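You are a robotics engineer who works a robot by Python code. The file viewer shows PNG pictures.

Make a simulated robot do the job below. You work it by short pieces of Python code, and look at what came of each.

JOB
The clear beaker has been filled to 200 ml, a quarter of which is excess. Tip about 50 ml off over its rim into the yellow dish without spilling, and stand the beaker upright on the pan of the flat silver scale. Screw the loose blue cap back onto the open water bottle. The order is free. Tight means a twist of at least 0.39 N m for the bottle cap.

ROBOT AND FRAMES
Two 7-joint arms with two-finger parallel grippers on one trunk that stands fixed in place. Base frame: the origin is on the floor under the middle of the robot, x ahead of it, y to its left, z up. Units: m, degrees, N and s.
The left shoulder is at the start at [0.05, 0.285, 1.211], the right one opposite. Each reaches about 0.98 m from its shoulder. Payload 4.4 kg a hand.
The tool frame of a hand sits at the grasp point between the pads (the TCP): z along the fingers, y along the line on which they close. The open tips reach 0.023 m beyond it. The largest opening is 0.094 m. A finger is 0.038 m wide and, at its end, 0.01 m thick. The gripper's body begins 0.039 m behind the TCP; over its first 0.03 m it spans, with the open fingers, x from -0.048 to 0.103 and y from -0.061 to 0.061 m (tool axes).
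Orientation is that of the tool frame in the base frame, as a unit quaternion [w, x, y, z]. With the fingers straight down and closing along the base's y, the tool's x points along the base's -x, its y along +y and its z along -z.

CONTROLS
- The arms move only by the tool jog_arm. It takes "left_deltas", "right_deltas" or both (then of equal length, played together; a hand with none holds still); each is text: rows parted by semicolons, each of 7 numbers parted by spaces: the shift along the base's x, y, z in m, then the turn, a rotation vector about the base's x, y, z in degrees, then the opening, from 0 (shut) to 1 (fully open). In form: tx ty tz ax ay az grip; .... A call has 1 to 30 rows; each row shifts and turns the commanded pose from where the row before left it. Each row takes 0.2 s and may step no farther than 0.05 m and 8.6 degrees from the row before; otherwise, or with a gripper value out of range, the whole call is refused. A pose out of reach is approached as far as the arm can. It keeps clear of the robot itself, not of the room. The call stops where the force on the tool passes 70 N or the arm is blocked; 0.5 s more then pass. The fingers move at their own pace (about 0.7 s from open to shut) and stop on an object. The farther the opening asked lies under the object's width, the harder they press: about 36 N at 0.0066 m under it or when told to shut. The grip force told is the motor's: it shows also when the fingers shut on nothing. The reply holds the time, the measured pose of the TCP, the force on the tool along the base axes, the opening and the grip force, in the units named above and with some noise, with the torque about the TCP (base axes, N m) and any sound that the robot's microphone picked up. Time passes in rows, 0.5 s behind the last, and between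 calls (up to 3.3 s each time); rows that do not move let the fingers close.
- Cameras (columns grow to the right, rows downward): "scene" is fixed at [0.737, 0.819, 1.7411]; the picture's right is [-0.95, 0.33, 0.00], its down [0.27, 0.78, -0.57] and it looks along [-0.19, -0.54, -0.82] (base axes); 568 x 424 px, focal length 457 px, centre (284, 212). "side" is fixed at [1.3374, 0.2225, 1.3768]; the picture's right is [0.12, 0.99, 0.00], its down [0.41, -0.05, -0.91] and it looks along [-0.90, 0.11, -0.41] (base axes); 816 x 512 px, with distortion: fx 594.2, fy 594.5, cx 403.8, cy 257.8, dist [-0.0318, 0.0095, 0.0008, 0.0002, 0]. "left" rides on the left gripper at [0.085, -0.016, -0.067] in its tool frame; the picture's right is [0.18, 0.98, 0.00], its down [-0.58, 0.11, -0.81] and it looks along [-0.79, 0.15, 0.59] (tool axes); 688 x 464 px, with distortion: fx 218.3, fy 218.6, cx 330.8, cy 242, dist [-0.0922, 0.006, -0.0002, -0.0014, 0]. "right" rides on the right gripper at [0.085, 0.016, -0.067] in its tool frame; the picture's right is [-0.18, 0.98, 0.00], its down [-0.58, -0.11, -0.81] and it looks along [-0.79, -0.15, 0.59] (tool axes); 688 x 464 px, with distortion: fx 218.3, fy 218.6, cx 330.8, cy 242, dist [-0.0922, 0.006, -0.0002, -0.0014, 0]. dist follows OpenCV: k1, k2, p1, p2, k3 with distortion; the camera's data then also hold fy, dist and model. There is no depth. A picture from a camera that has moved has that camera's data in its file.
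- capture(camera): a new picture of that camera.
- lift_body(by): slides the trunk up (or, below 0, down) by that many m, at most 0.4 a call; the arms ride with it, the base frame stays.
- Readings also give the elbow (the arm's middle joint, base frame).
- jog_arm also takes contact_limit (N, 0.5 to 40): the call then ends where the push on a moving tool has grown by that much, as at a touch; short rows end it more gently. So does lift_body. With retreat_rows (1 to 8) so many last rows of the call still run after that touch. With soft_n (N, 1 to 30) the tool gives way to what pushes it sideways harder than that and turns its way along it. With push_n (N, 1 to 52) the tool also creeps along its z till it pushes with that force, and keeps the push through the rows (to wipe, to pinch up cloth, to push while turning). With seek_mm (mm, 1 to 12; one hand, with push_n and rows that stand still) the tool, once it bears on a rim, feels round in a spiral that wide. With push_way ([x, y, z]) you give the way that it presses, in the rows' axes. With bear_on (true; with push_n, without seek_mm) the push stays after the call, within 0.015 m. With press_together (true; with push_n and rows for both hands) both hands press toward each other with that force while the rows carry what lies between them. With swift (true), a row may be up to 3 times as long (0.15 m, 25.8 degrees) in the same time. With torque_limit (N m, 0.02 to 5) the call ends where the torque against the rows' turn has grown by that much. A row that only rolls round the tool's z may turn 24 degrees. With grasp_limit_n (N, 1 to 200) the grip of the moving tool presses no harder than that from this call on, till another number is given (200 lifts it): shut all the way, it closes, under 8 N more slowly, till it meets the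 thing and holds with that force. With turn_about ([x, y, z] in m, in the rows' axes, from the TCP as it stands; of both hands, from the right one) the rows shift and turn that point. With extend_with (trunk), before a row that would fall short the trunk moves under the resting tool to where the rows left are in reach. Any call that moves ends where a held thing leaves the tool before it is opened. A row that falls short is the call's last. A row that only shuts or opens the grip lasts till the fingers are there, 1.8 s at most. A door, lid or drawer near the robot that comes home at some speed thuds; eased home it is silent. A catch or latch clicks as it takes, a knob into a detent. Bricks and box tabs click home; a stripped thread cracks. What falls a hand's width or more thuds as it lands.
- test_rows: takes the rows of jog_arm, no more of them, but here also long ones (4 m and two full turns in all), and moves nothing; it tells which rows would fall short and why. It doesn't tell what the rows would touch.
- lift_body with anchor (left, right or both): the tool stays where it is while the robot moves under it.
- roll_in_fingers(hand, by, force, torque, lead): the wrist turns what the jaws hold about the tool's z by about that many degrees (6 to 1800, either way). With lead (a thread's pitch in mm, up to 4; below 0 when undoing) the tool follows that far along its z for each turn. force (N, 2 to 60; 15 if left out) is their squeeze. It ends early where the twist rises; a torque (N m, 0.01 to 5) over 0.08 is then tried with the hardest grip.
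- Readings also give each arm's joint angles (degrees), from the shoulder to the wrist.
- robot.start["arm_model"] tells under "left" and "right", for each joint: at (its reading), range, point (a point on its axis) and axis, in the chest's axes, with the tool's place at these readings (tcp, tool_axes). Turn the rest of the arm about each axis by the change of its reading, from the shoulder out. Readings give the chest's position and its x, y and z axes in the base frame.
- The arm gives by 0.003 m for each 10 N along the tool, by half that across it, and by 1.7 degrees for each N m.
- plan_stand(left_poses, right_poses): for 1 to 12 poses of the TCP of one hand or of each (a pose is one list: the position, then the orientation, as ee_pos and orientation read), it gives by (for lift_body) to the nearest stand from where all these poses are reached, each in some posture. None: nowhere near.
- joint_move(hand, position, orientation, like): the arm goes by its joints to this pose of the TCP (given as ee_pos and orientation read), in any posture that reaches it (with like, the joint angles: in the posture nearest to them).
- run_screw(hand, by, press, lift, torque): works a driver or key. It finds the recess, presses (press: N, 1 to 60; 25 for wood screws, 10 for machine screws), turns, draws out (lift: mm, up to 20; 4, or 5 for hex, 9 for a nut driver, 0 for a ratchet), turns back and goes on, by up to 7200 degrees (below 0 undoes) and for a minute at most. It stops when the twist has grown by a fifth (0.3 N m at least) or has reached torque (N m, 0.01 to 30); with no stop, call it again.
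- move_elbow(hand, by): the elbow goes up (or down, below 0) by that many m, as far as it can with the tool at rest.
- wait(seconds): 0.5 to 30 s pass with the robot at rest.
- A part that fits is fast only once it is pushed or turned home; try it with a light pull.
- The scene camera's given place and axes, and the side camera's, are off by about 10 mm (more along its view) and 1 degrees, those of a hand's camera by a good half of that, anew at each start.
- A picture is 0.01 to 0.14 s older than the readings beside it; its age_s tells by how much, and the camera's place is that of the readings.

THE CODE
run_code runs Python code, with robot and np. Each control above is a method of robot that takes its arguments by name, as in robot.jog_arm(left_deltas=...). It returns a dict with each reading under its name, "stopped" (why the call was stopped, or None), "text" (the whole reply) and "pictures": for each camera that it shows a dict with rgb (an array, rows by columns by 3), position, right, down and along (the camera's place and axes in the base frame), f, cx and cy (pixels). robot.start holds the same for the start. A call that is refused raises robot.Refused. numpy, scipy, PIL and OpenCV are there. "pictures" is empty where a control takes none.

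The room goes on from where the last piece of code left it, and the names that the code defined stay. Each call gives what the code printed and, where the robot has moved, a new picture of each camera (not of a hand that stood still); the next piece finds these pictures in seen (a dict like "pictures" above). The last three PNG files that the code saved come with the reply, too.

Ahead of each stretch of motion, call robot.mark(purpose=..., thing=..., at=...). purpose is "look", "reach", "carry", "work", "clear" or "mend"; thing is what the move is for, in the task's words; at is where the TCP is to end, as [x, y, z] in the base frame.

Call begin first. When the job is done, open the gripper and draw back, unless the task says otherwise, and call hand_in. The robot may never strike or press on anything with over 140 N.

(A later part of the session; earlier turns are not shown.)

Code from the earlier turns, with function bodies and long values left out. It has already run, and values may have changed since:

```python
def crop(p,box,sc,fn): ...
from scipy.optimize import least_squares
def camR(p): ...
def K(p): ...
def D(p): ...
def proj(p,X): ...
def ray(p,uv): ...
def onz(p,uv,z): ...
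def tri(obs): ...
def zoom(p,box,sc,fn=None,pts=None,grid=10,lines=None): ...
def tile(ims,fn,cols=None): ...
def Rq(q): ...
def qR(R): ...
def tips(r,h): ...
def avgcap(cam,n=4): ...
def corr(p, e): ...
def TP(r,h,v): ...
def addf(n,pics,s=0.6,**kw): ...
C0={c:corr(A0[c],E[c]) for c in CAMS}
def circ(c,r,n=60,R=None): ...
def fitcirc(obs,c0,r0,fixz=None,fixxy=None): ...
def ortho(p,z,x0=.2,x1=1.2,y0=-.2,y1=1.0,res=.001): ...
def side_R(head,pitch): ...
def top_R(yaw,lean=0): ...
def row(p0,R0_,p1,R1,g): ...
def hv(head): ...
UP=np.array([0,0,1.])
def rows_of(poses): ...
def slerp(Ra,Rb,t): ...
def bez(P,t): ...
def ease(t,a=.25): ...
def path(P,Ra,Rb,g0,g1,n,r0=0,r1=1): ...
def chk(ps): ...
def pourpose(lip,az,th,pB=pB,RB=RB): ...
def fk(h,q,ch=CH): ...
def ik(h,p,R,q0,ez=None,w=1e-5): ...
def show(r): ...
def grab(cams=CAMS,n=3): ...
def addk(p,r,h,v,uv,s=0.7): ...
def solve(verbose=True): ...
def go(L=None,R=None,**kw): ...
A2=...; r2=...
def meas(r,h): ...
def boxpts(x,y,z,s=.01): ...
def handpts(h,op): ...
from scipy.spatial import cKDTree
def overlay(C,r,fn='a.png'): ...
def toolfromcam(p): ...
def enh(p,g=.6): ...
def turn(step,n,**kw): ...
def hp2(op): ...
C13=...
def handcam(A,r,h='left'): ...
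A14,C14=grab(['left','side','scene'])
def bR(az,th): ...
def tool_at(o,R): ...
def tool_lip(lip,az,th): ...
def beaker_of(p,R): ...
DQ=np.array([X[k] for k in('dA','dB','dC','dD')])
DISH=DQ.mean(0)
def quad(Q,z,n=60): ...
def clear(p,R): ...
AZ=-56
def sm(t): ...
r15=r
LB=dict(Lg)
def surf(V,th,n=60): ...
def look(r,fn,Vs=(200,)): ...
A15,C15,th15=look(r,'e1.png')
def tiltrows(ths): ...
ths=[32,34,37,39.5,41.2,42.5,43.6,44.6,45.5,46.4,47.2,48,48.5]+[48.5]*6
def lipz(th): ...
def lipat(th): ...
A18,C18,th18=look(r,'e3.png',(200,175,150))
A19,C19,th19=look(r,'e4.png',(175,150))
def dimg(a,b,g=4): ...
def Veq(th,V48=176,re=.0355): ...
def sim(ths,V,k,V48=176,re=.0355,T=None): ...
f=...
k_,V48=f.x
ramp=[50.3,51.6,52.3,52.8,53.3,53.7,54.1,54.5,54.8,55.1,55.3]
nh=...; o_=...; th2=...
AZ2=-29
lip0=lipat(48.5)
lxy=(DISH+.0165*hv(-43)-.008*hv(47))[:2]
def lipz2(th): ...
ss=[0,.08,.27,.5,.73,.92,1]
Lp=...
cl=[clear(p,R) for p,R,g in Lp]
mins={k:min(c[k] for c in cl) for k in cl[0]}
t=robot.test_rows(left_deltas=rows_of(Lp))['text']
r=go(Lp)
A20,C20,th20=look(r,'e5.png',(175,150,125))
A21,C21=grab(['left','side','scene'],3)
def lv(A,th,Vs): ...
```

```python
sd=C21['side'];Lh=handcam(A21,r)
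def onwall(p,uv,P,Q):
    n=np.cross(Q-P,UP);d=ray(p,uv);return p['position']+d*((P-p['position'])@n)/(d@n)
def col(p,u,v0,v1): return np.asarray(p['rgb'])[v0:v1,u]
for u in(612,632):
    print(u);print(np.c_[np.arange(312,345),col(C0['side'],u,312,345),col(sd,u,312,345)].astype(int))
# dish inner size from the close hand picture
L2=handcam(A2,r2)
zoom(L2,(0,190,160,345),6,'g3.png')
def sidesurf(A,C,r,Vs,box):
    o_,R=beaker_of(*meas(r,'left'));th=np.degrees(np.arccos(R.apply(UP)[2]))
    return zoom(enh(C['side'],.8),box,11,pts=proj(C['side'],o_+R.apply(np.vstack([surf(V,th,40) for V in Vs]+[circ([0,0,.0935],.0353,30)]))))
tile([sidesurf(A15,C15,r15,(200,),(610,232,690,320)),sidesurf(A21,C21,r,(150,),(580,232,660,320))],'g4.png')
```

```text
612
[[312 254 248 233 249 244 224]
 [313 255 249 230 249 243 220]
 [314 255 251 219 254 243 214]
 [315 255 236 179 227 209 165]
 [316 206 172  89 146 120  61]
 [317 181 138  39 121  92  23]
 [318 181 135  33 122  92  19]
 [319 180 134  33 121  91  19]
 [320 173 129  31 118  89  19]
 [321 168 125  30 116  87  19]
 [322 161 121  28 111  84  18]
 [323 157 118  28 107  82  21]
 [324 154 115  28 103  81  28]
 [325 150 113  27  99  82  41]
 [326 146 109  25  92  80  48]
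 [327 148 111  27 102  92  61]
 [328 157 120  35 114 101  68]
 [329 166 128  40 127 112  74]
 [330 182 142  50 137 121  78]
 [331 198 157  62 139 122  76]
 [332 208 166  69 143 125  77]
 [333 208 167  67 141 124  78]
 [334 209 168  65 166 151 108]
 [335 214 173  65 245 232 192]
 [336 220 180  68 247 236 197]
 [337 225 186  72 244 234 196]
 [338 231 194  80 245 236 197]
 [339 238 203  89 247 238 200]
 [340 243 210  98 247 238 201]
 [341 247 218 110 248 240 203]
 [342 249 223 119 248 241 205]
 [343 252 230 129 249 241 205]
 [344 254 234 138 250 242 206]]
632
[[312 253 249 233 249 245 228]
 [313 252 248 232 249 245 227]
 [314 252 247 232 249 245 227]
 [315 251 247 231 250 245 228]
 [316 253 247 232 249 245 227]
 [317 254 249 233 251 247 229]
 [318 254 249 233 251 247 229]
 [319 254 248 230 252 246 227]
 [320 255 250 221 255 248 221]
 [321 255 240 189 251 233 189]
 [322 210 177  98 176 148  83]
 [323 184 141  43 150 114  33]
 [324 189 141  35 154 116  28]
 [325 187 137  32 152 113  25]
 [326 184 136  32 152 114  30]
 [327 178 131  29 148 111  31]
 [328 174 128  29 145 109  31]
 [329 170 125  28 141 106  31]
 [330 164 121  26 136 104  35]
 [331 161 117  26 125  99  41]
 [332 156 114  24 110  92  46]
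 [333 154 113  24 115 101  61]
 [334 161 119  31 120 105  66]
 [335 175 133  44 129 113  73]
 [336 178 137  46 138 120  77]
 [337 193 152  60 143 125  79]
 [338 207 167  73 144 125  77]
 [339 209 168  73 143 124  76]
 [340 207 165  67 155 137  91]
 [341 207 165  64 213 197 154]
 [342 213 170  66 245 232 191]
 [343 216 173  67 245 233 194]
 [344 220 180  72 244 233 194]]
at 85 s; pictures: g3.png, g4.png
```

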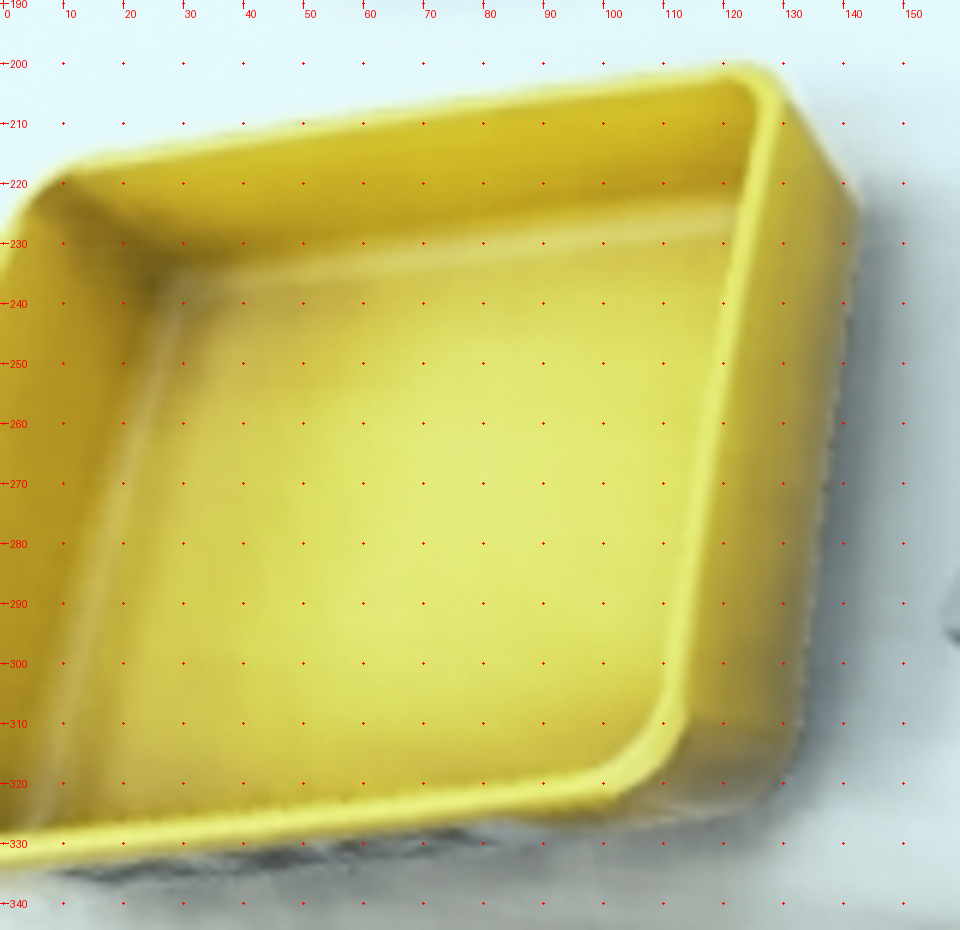

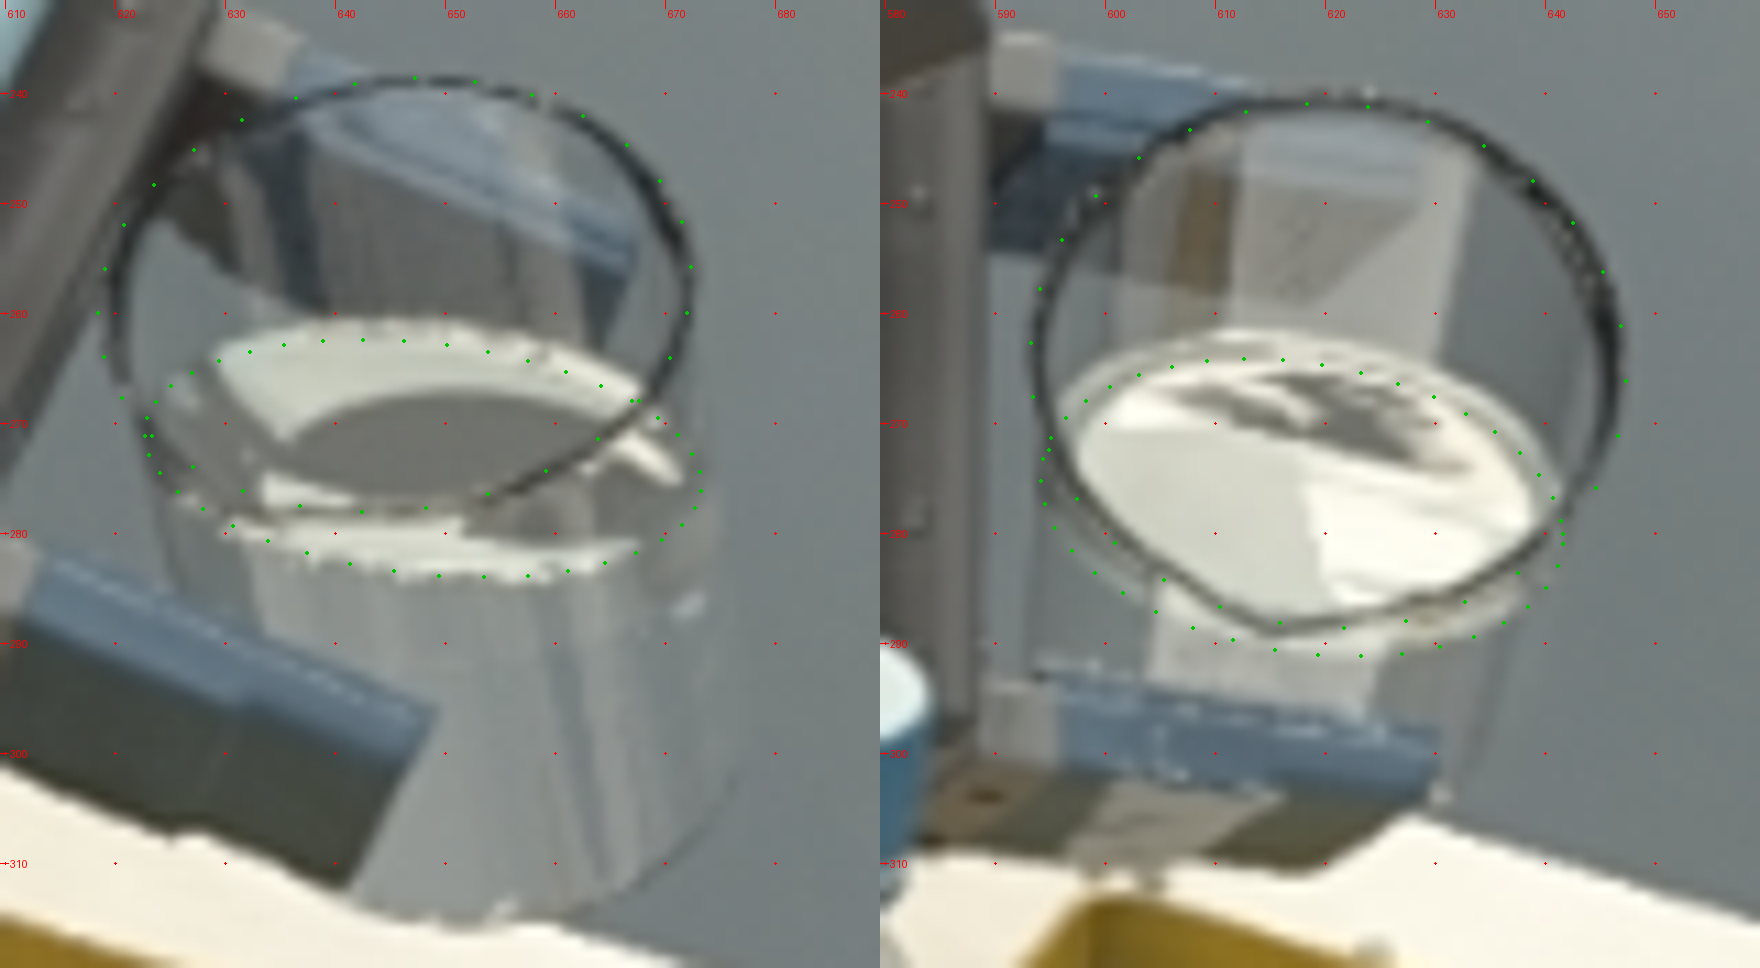

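```python
for u,v1,v2,vf in((612,315.55,334.25,328.7),(632,321.75,340.8,335.2)):
    z=[onwall(sd,(u,v),DQ[1],DQ[2])[2] for v in(v1,v2,vf)];print(z,'level below rim',(z[0]-z[1])/2,'floor below rim',z[0]-z[2])
def dist(p,line,pt,z):
    a,b=[onz(p,uv,z) for uv in line];c=onz(p,pt,z);d=(b-a)/np.linalg.norm(b-a);return np.linalg.norm(np.cross(d,c-a))
print('inner',dist(L2,[(20,217),(115,203.5)],(60,323),.9242),dist(L2,[(125,215),(111,300)],(1,230),.9242))
a,b=onz(L2,(20,217),.9242),onz(L2,(115,203.5),.9242);print('floor',[onwall(L2,(80,v),a,b)[2] for v in(228,230,232)])
a,b=onz(L2,(129,215),.9242),onz(L2,(114.5,300),.9242);print('outer bottom',onwall(L2,(139.3,260),a,b))
a,b=onz(Lh,(460,190.5),.9242),onz(Lh,(520,195.5),.9242);print('level',onwall(Lh,(490,205.3),a,b))
```

```text
[np.float64(0.926351202385942), np.float64(0.8955365010702206), np.float64(0.9047574059845886)] level below rim 0.015407350657860697 floor below rim 0.021593796401353393
[np.float64(0.9257361516557394), np.float64(0.8948544233200215), np.float64(0.9040078621164325)] level below rim 0.015440864167858948 floor below rim 0.021728289539306944
inner 0.07958713702144367 0.09476397480733914
floor [np.float64(0.9007389501672269), np.float64(0.8981153276167995), np.float64(0.8954304503720554)]
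outer bottom [0.6971 0.5771 0.9042]
level [0.7008 0.6252 0.9073]
at 85 s; pictures: none, as the robot has not moved
```

```python
SC=[onz(C21['scene'],uv,.9185) for uv in[(284.5,219),(360,250),(316.5,346.5),(234.5,307.5)]];PAN=np.mean(SC,0)+.010*hv(45);print(PAN)
La=[(*tool_lip(np.r_[lxy,lipz2(t)+.004*np.sin(np.pi*t/44)],AZ2,t),0) for t in[44*(1-ease(i/9,.25)) for i in range(10)]]
RbS=bR(-66,0);pS,RS=tool_at(np.r_[PAN[:2],.9185],RbS);p0=La[-1][0];pS1=pS+.005*UP
Lb=path([p0,p0+(pS-p0)*[.5,.5,0],pS+.035*UP,pS1],La[-1][1],RS,0,0,14,0,.85)
cl=[clear(p,R) for p,R,g in La+Lb[:-3]];mins={k:min(c[k] for c in cl) for k in cl[0]}
Lp=La+Lb[1:]+[Lb[-1]]*2
t=robot.test_rows(left_deltas=rows_of(Lp))['text'];print(mins,chk(Lp),t,pS)
assert min(mins.values())>=.008 and t.startswith('every')
robot.mark(purpose='carry',thing='clear beaker',at=pS.tolist())
r=go(Lp)
if not r['stopped']:
    r=go([(pS1-z*UP,RS,0) for z in np.arange(0,.0105,.00125)],contact_limit=3)
r22=r
```

```text
[0.5865 0.4595 0.9185]
{'scale': 0.014, 'dish': 0.009, 'bottle': 0.092, 'knob': 0.288, 'table': 0.033} (np.float64(0.020745614238748745), np.float64(6.51851851851853)) every row is in reach [0.5771 0.4528 0.9698]
t: 94.0
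left_ee_pos: [0.5776, 0.4562, 0.9748]
left_orientation: [-0.165, 0.786, 0.234, 0.548]
left_contact_force: [0.4, -0.1, -3.1]
left_mean force: [0.13, 0.09, -2.43]
left_wrist_torque: [-0.06, 0.04, -0.02]
left_opening: 0.0714
left_finger_force: 21.0
left_joint angles: [80.4, 67.8, -107.4, 119.6, 1.6, -81.9, -71.0]
left_elbow: [0.2242, 0.6671, 1.1761]
right_ee_pos: [0.5624, -0.0301, 1.1896]
right_orientation: [-0.001, 0.783, 0.622, 0.003]
right_contact_force: [0.6, 0.4, -0.3]
right_mean force: [0.01, 0.14, 0.34]
right_wrist_torque: [0.04, -0.03, -0.02]
right_opening: 0.094
right_finger_force: 0.1
right_joint angles: [100.8, 19.9, -84.4, 94.2, -79.1, 97.9, -1.4]
right_elbow: [0.4434, -0.4105, 1.2862]
left joints allow a turn about the tool's z of: [120.0, -260.0]
trunk travel left (down, up): [-0.291, 0.273]
chest position: [-0.0001, 0.0002, 1.2113]
chest axes: [[1.0, 0.0, -0.0003], [0.0, 1.0, -0.0002], [0.0003, 0.0002, 1.0]]
t: 96.0
left_ee_pos: [0.5758, 0.4548, 0.9694]
left_orientation: [-0.165, 0.784, 0.234, 0.55]
left_contact_force: [0.0, -0.5, 0.1]
left_wrist_torque: [0.01, -0.01, 0.02]
left_opening: 0.0714
left_finger_force: 21.2
left_joint angles: [79.8, 67.6, -107.5, 119.3, 0.8, -82.0, -70.4]
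left_elbow: [0.2235, 0.6669, 1.1759]
right_ee_pos: [0.5621, -0.0304, 1.1897]
right_orientation: [-0.001, 0.783, 0.622, 0.003]
right_contact_force: [-0.6, 0.8, 0.3]
right_wrist_torque: [-0.03, 0.02, -0.01]
right_opening: 0.094
right_finger_force: 0.0
right_joint angles: [100.8, 19.9, -84.4, 94.2, -79.1, 97.9, -1.4]
right_elbow: [0.4434, -0.4105, 1.2862]
left joints allow a turn about the tool's z of: [120.0, -330.0]
trunk travel left (down, up): [-0.292, 0.272]
chest position: [-0.0004, 0.0, 1.2113]
chest axes: [[1.0, 0.0, 0.0], [0.0, 1.0, 0.0], [0.0, 0.0, 1.0]]
stopped in row 7 (left hand): the force on the tool changed by as much as was asked; the commanded pose now lies on the row's line, as far along as the tool got
at 96 s; pictures: scene, left, side
```

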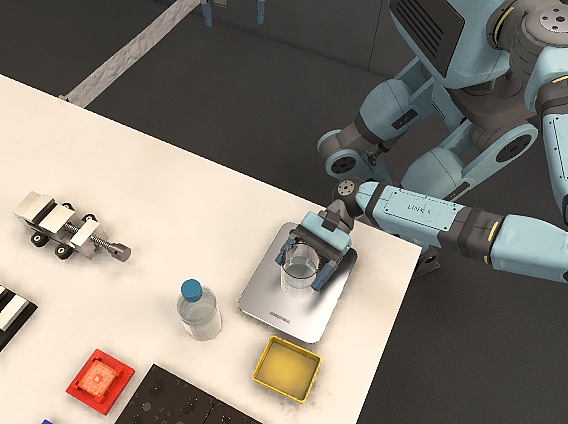

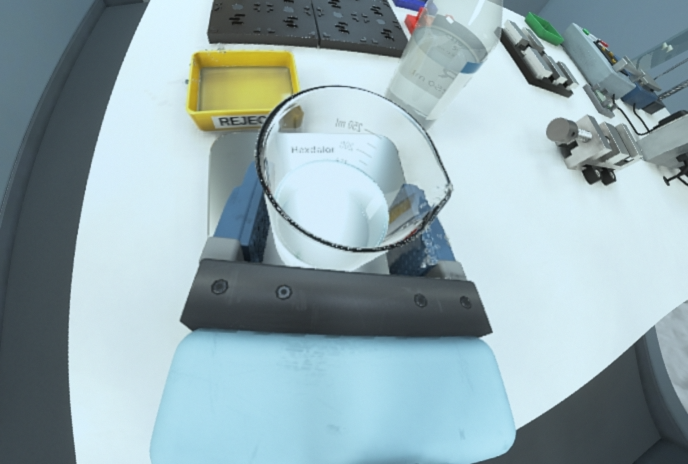

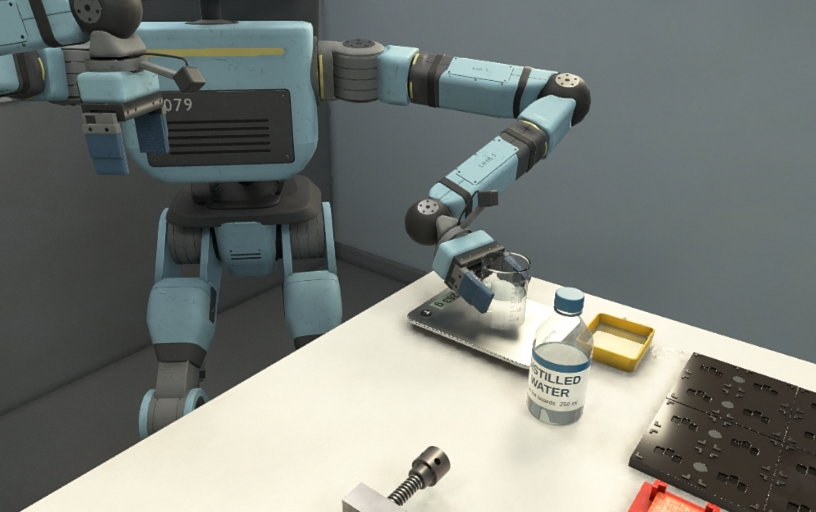

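```python
A22,C22=grab(['left','side','scene'],3)
def lv2(A,Vs):
    q=dict(LB);q['rgb']=A['left']['rgb'];return zoom(q,(260,115,410,275),6.5,pts=proj(q,np.vstack([surf(V,0,40) for V in Vs]+[circ([0,0,.0925],.0354,40)])),grid=10)
tile([lv2(A14,(200,)),lv2(A22,(150,))],'h1.png')
zoom(C22['side'],(420,245,550,345),10,'h2.png')
```

```text
at 96 s; pictures: h1.png, h2.png
```

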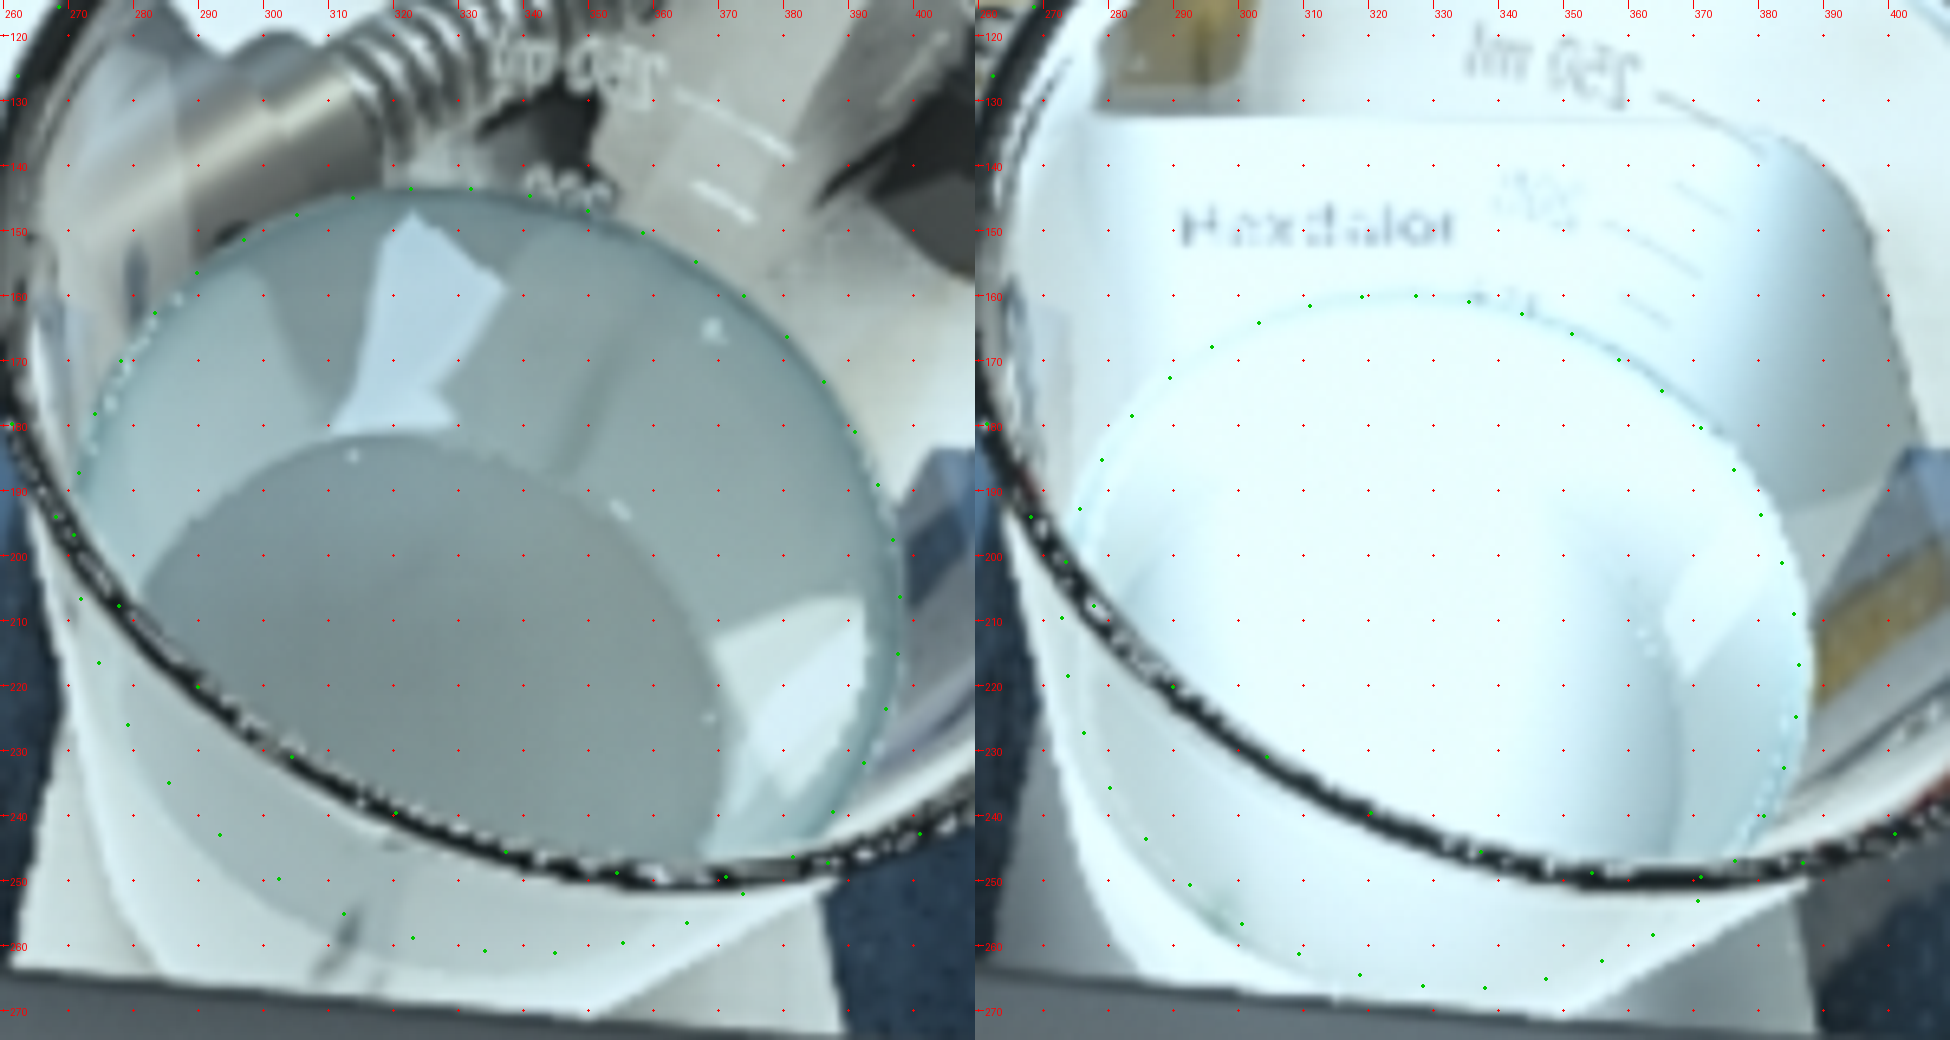

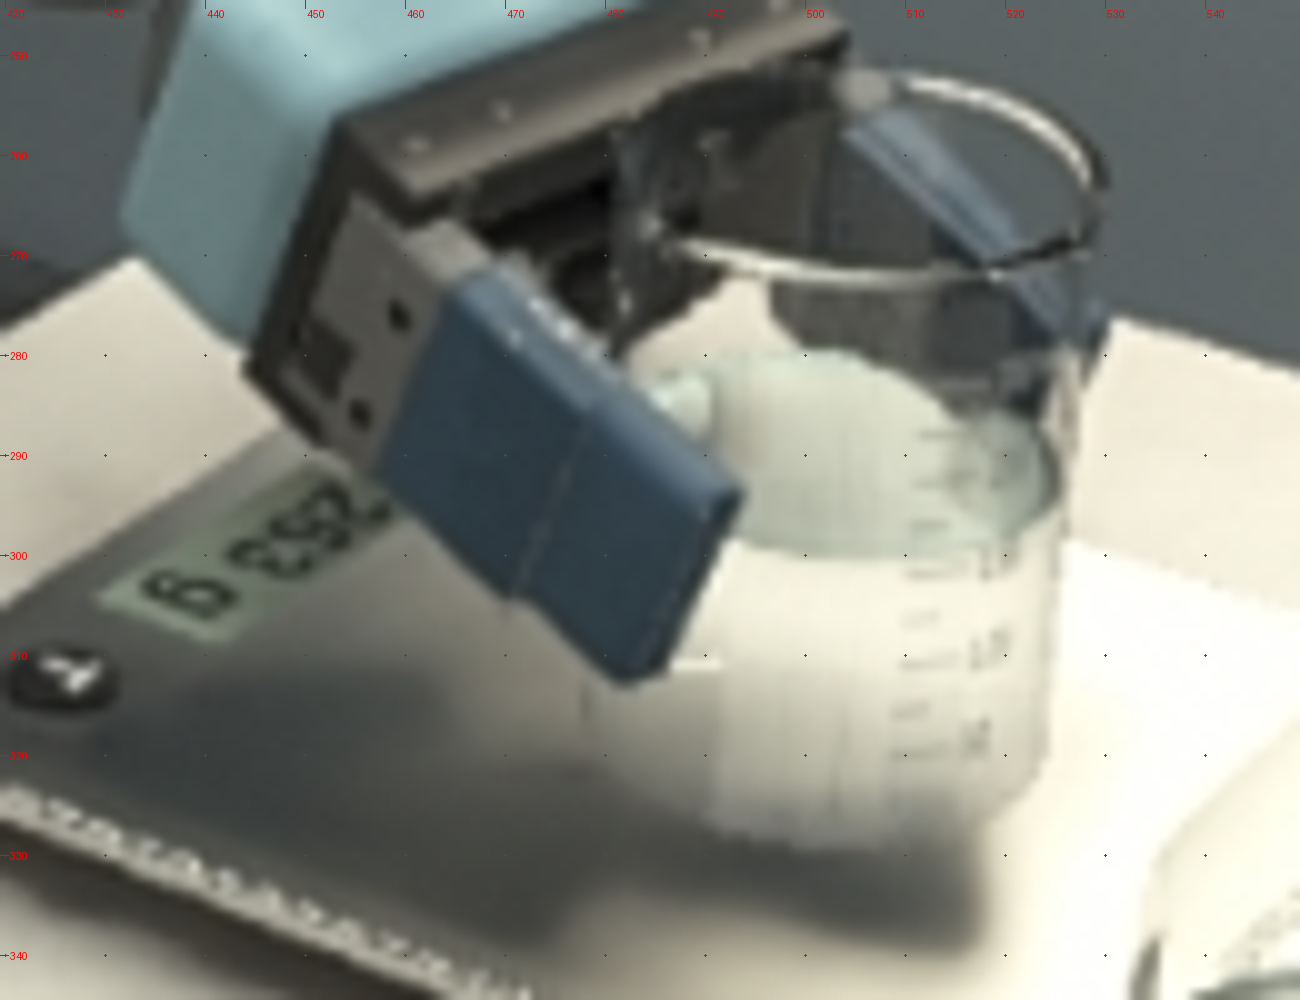

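```python
pL,RL=meas(r,'left');z=RL.apply(UP);pF=pL-.10*z+.10*UP
Lp=[(pL,RL,0),(pL,RL,1)]+path([pL,pL-.07*z,pL-.10*z+.02*UP,pF],RL,RL,1,1,10)[1:]
o_,_=beaker_of(pL,RL);BK2=cKDTree(np.vstack([circ(o_+[0,0,h],.036 if h<.085 else .038,80) for h in np.arange(0,.096,.003)]))
F,B=hp2(.094);cl=[float(round(BK2.query(p+R.apply(F))[0].min(),3)) for p,R,g in Lp]
t=robot.test_rows(left_deltas=rows_of(Lp))['text'];print(cl,chk(Lp),t);assert t.startswith('every')
robot.mark(purpose='clear',thing='clear beaker',at=pF.tolist())
r=go(Lp)
A23,C23=grab(['left','side','scene'],3)
zoom(C23['side'],(400,240,710,435),5,'i1.png',grid=0)
tile([zoom(C23['scene'],(165,210,375,424),4.5,grid=0),zoom(dimg(C23['scene'],C0['scene']),(165,210,375,424),4.5,grid=0)],'i2.png')
```

```text
[0.01, 0.01, 0.01, 0.011, 0.016, 0.024, 0.037, 0.05, 0.062, 0.076, 0.088, 0.092] (np.float64(0.024750650310800728), np.float64(0.0)) every row is in reach
t: 98.7
left_ee_pos: [0.4971, 0.4023, 1.1048]
left_orientation: [-0.165, 0.785, 0.234, 0.55]
left_contact_force: [0.2, -0.2, -0.4]
left_wrist_torque: [0.01, -0.03, 0.01]
left_opening: 0.0941
left_finger_force: 0.0
left_joint angles: [89.7, 71.9, -99.9, 138.8, 13.6, -97.7, -80.1]
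left_elbow: [0.1984, 0.6797, 1.2095]
right_ee_pos: [0.5621, -0.0304, 1.1897]
right_orientation: [-0.001, 0.783, 0.622, 0.003]
right_contact_force: [-0.7, -0.3, 0.2]
right_wrist_torque: [-0.01, -0.01, -0.03]
right_opening: 0.094
right_finger_force: 0.1
right_joint angles: [100.8, 19.9, -84.4, 94.2, -79.1, 98.0, -1.4]
right_elbow: [0.4434, -0.4105, 1.2862]
left joints allow a turn about the tool's z of: [110.0, -340.0]
trunk travel left (down, up): [-0.292, 0.272]
chest position: [-0.0004, -0.0001, 1.2111]
chest axes: [[1.0, 0.0, 0.0], [0.0, 1.0, 0.0001], [0.0, -0.0001, 1.0]]
at 99 s; pictures: scene, left, side, i1.png, i2.png
```

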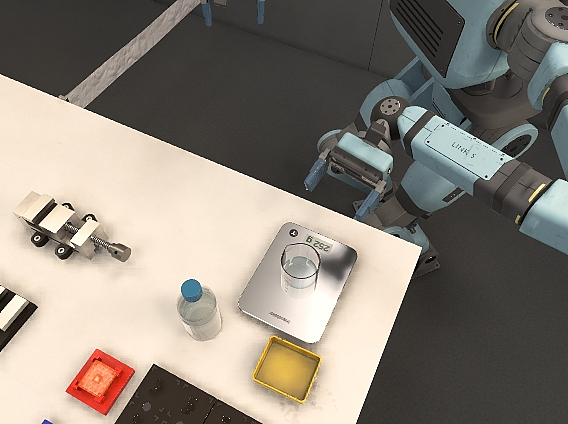

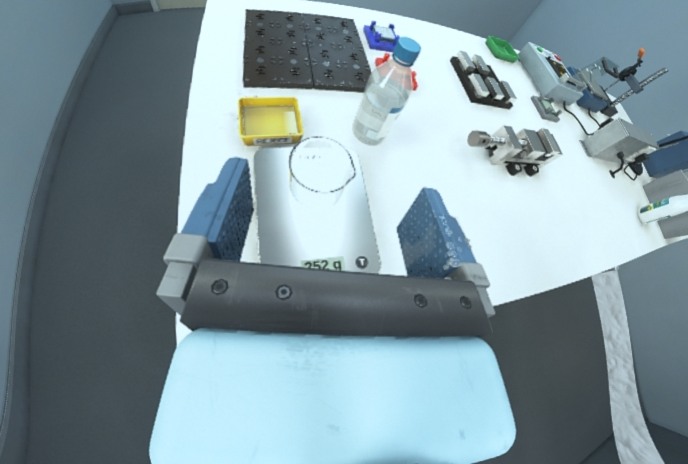

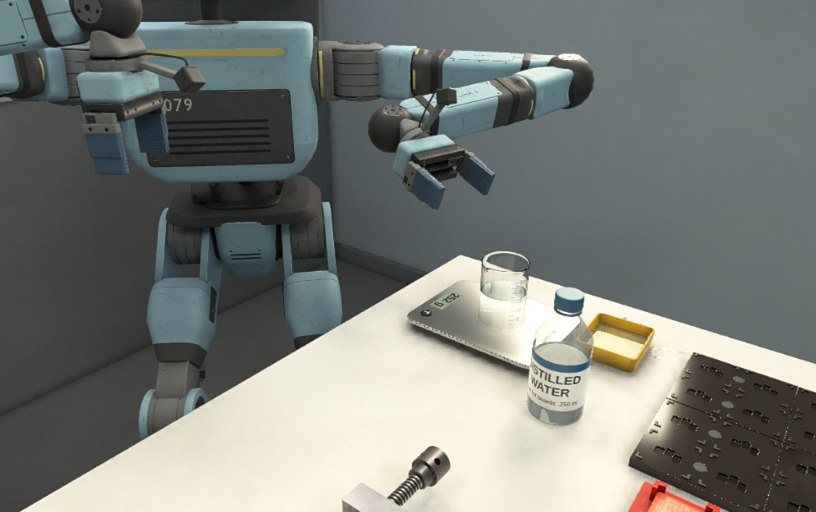

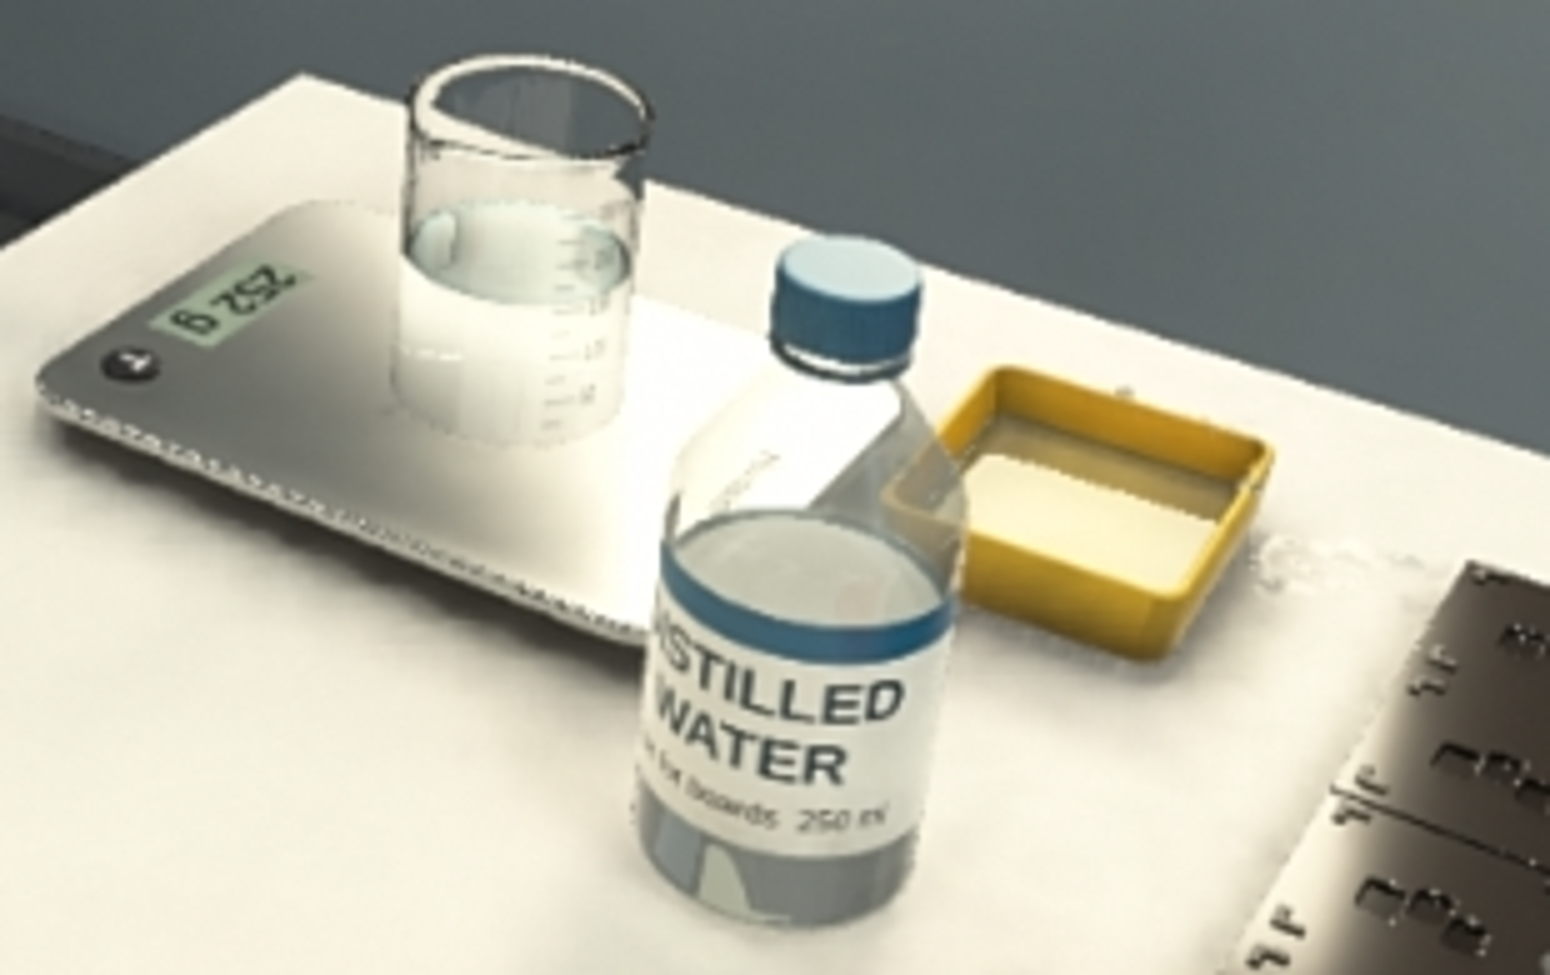

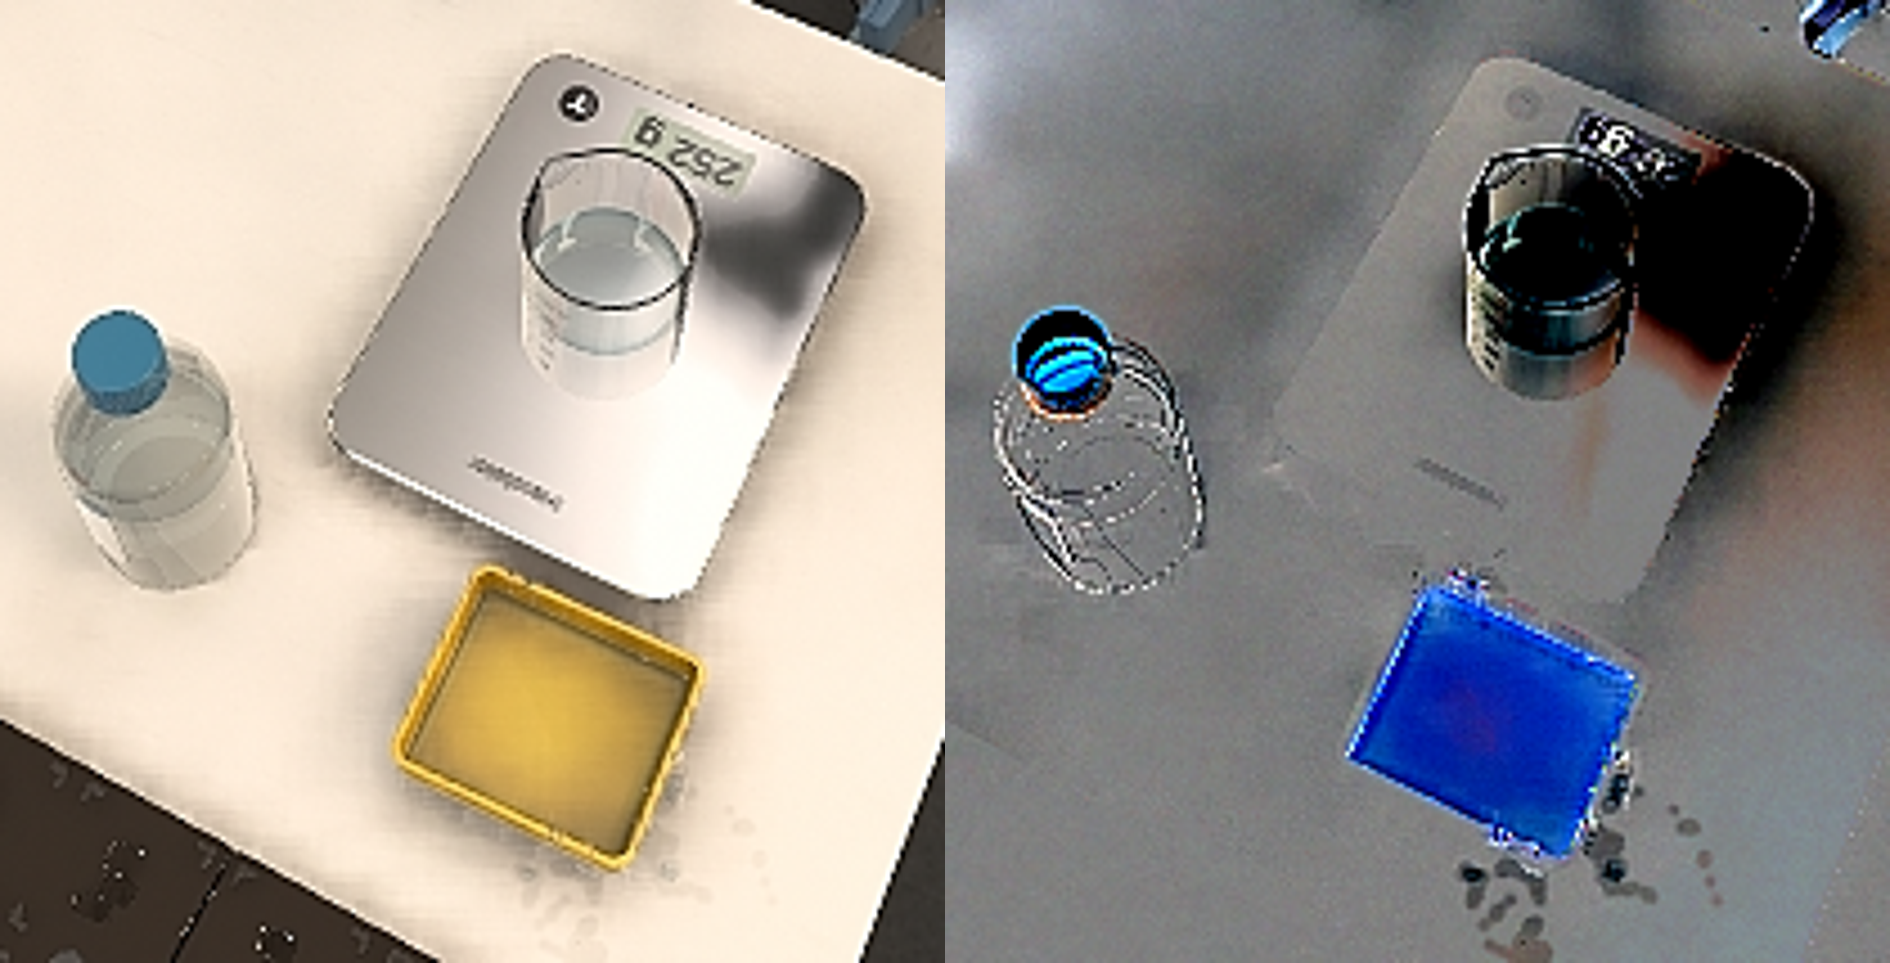

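Request:
hand_in()

```text
Handed in.
```

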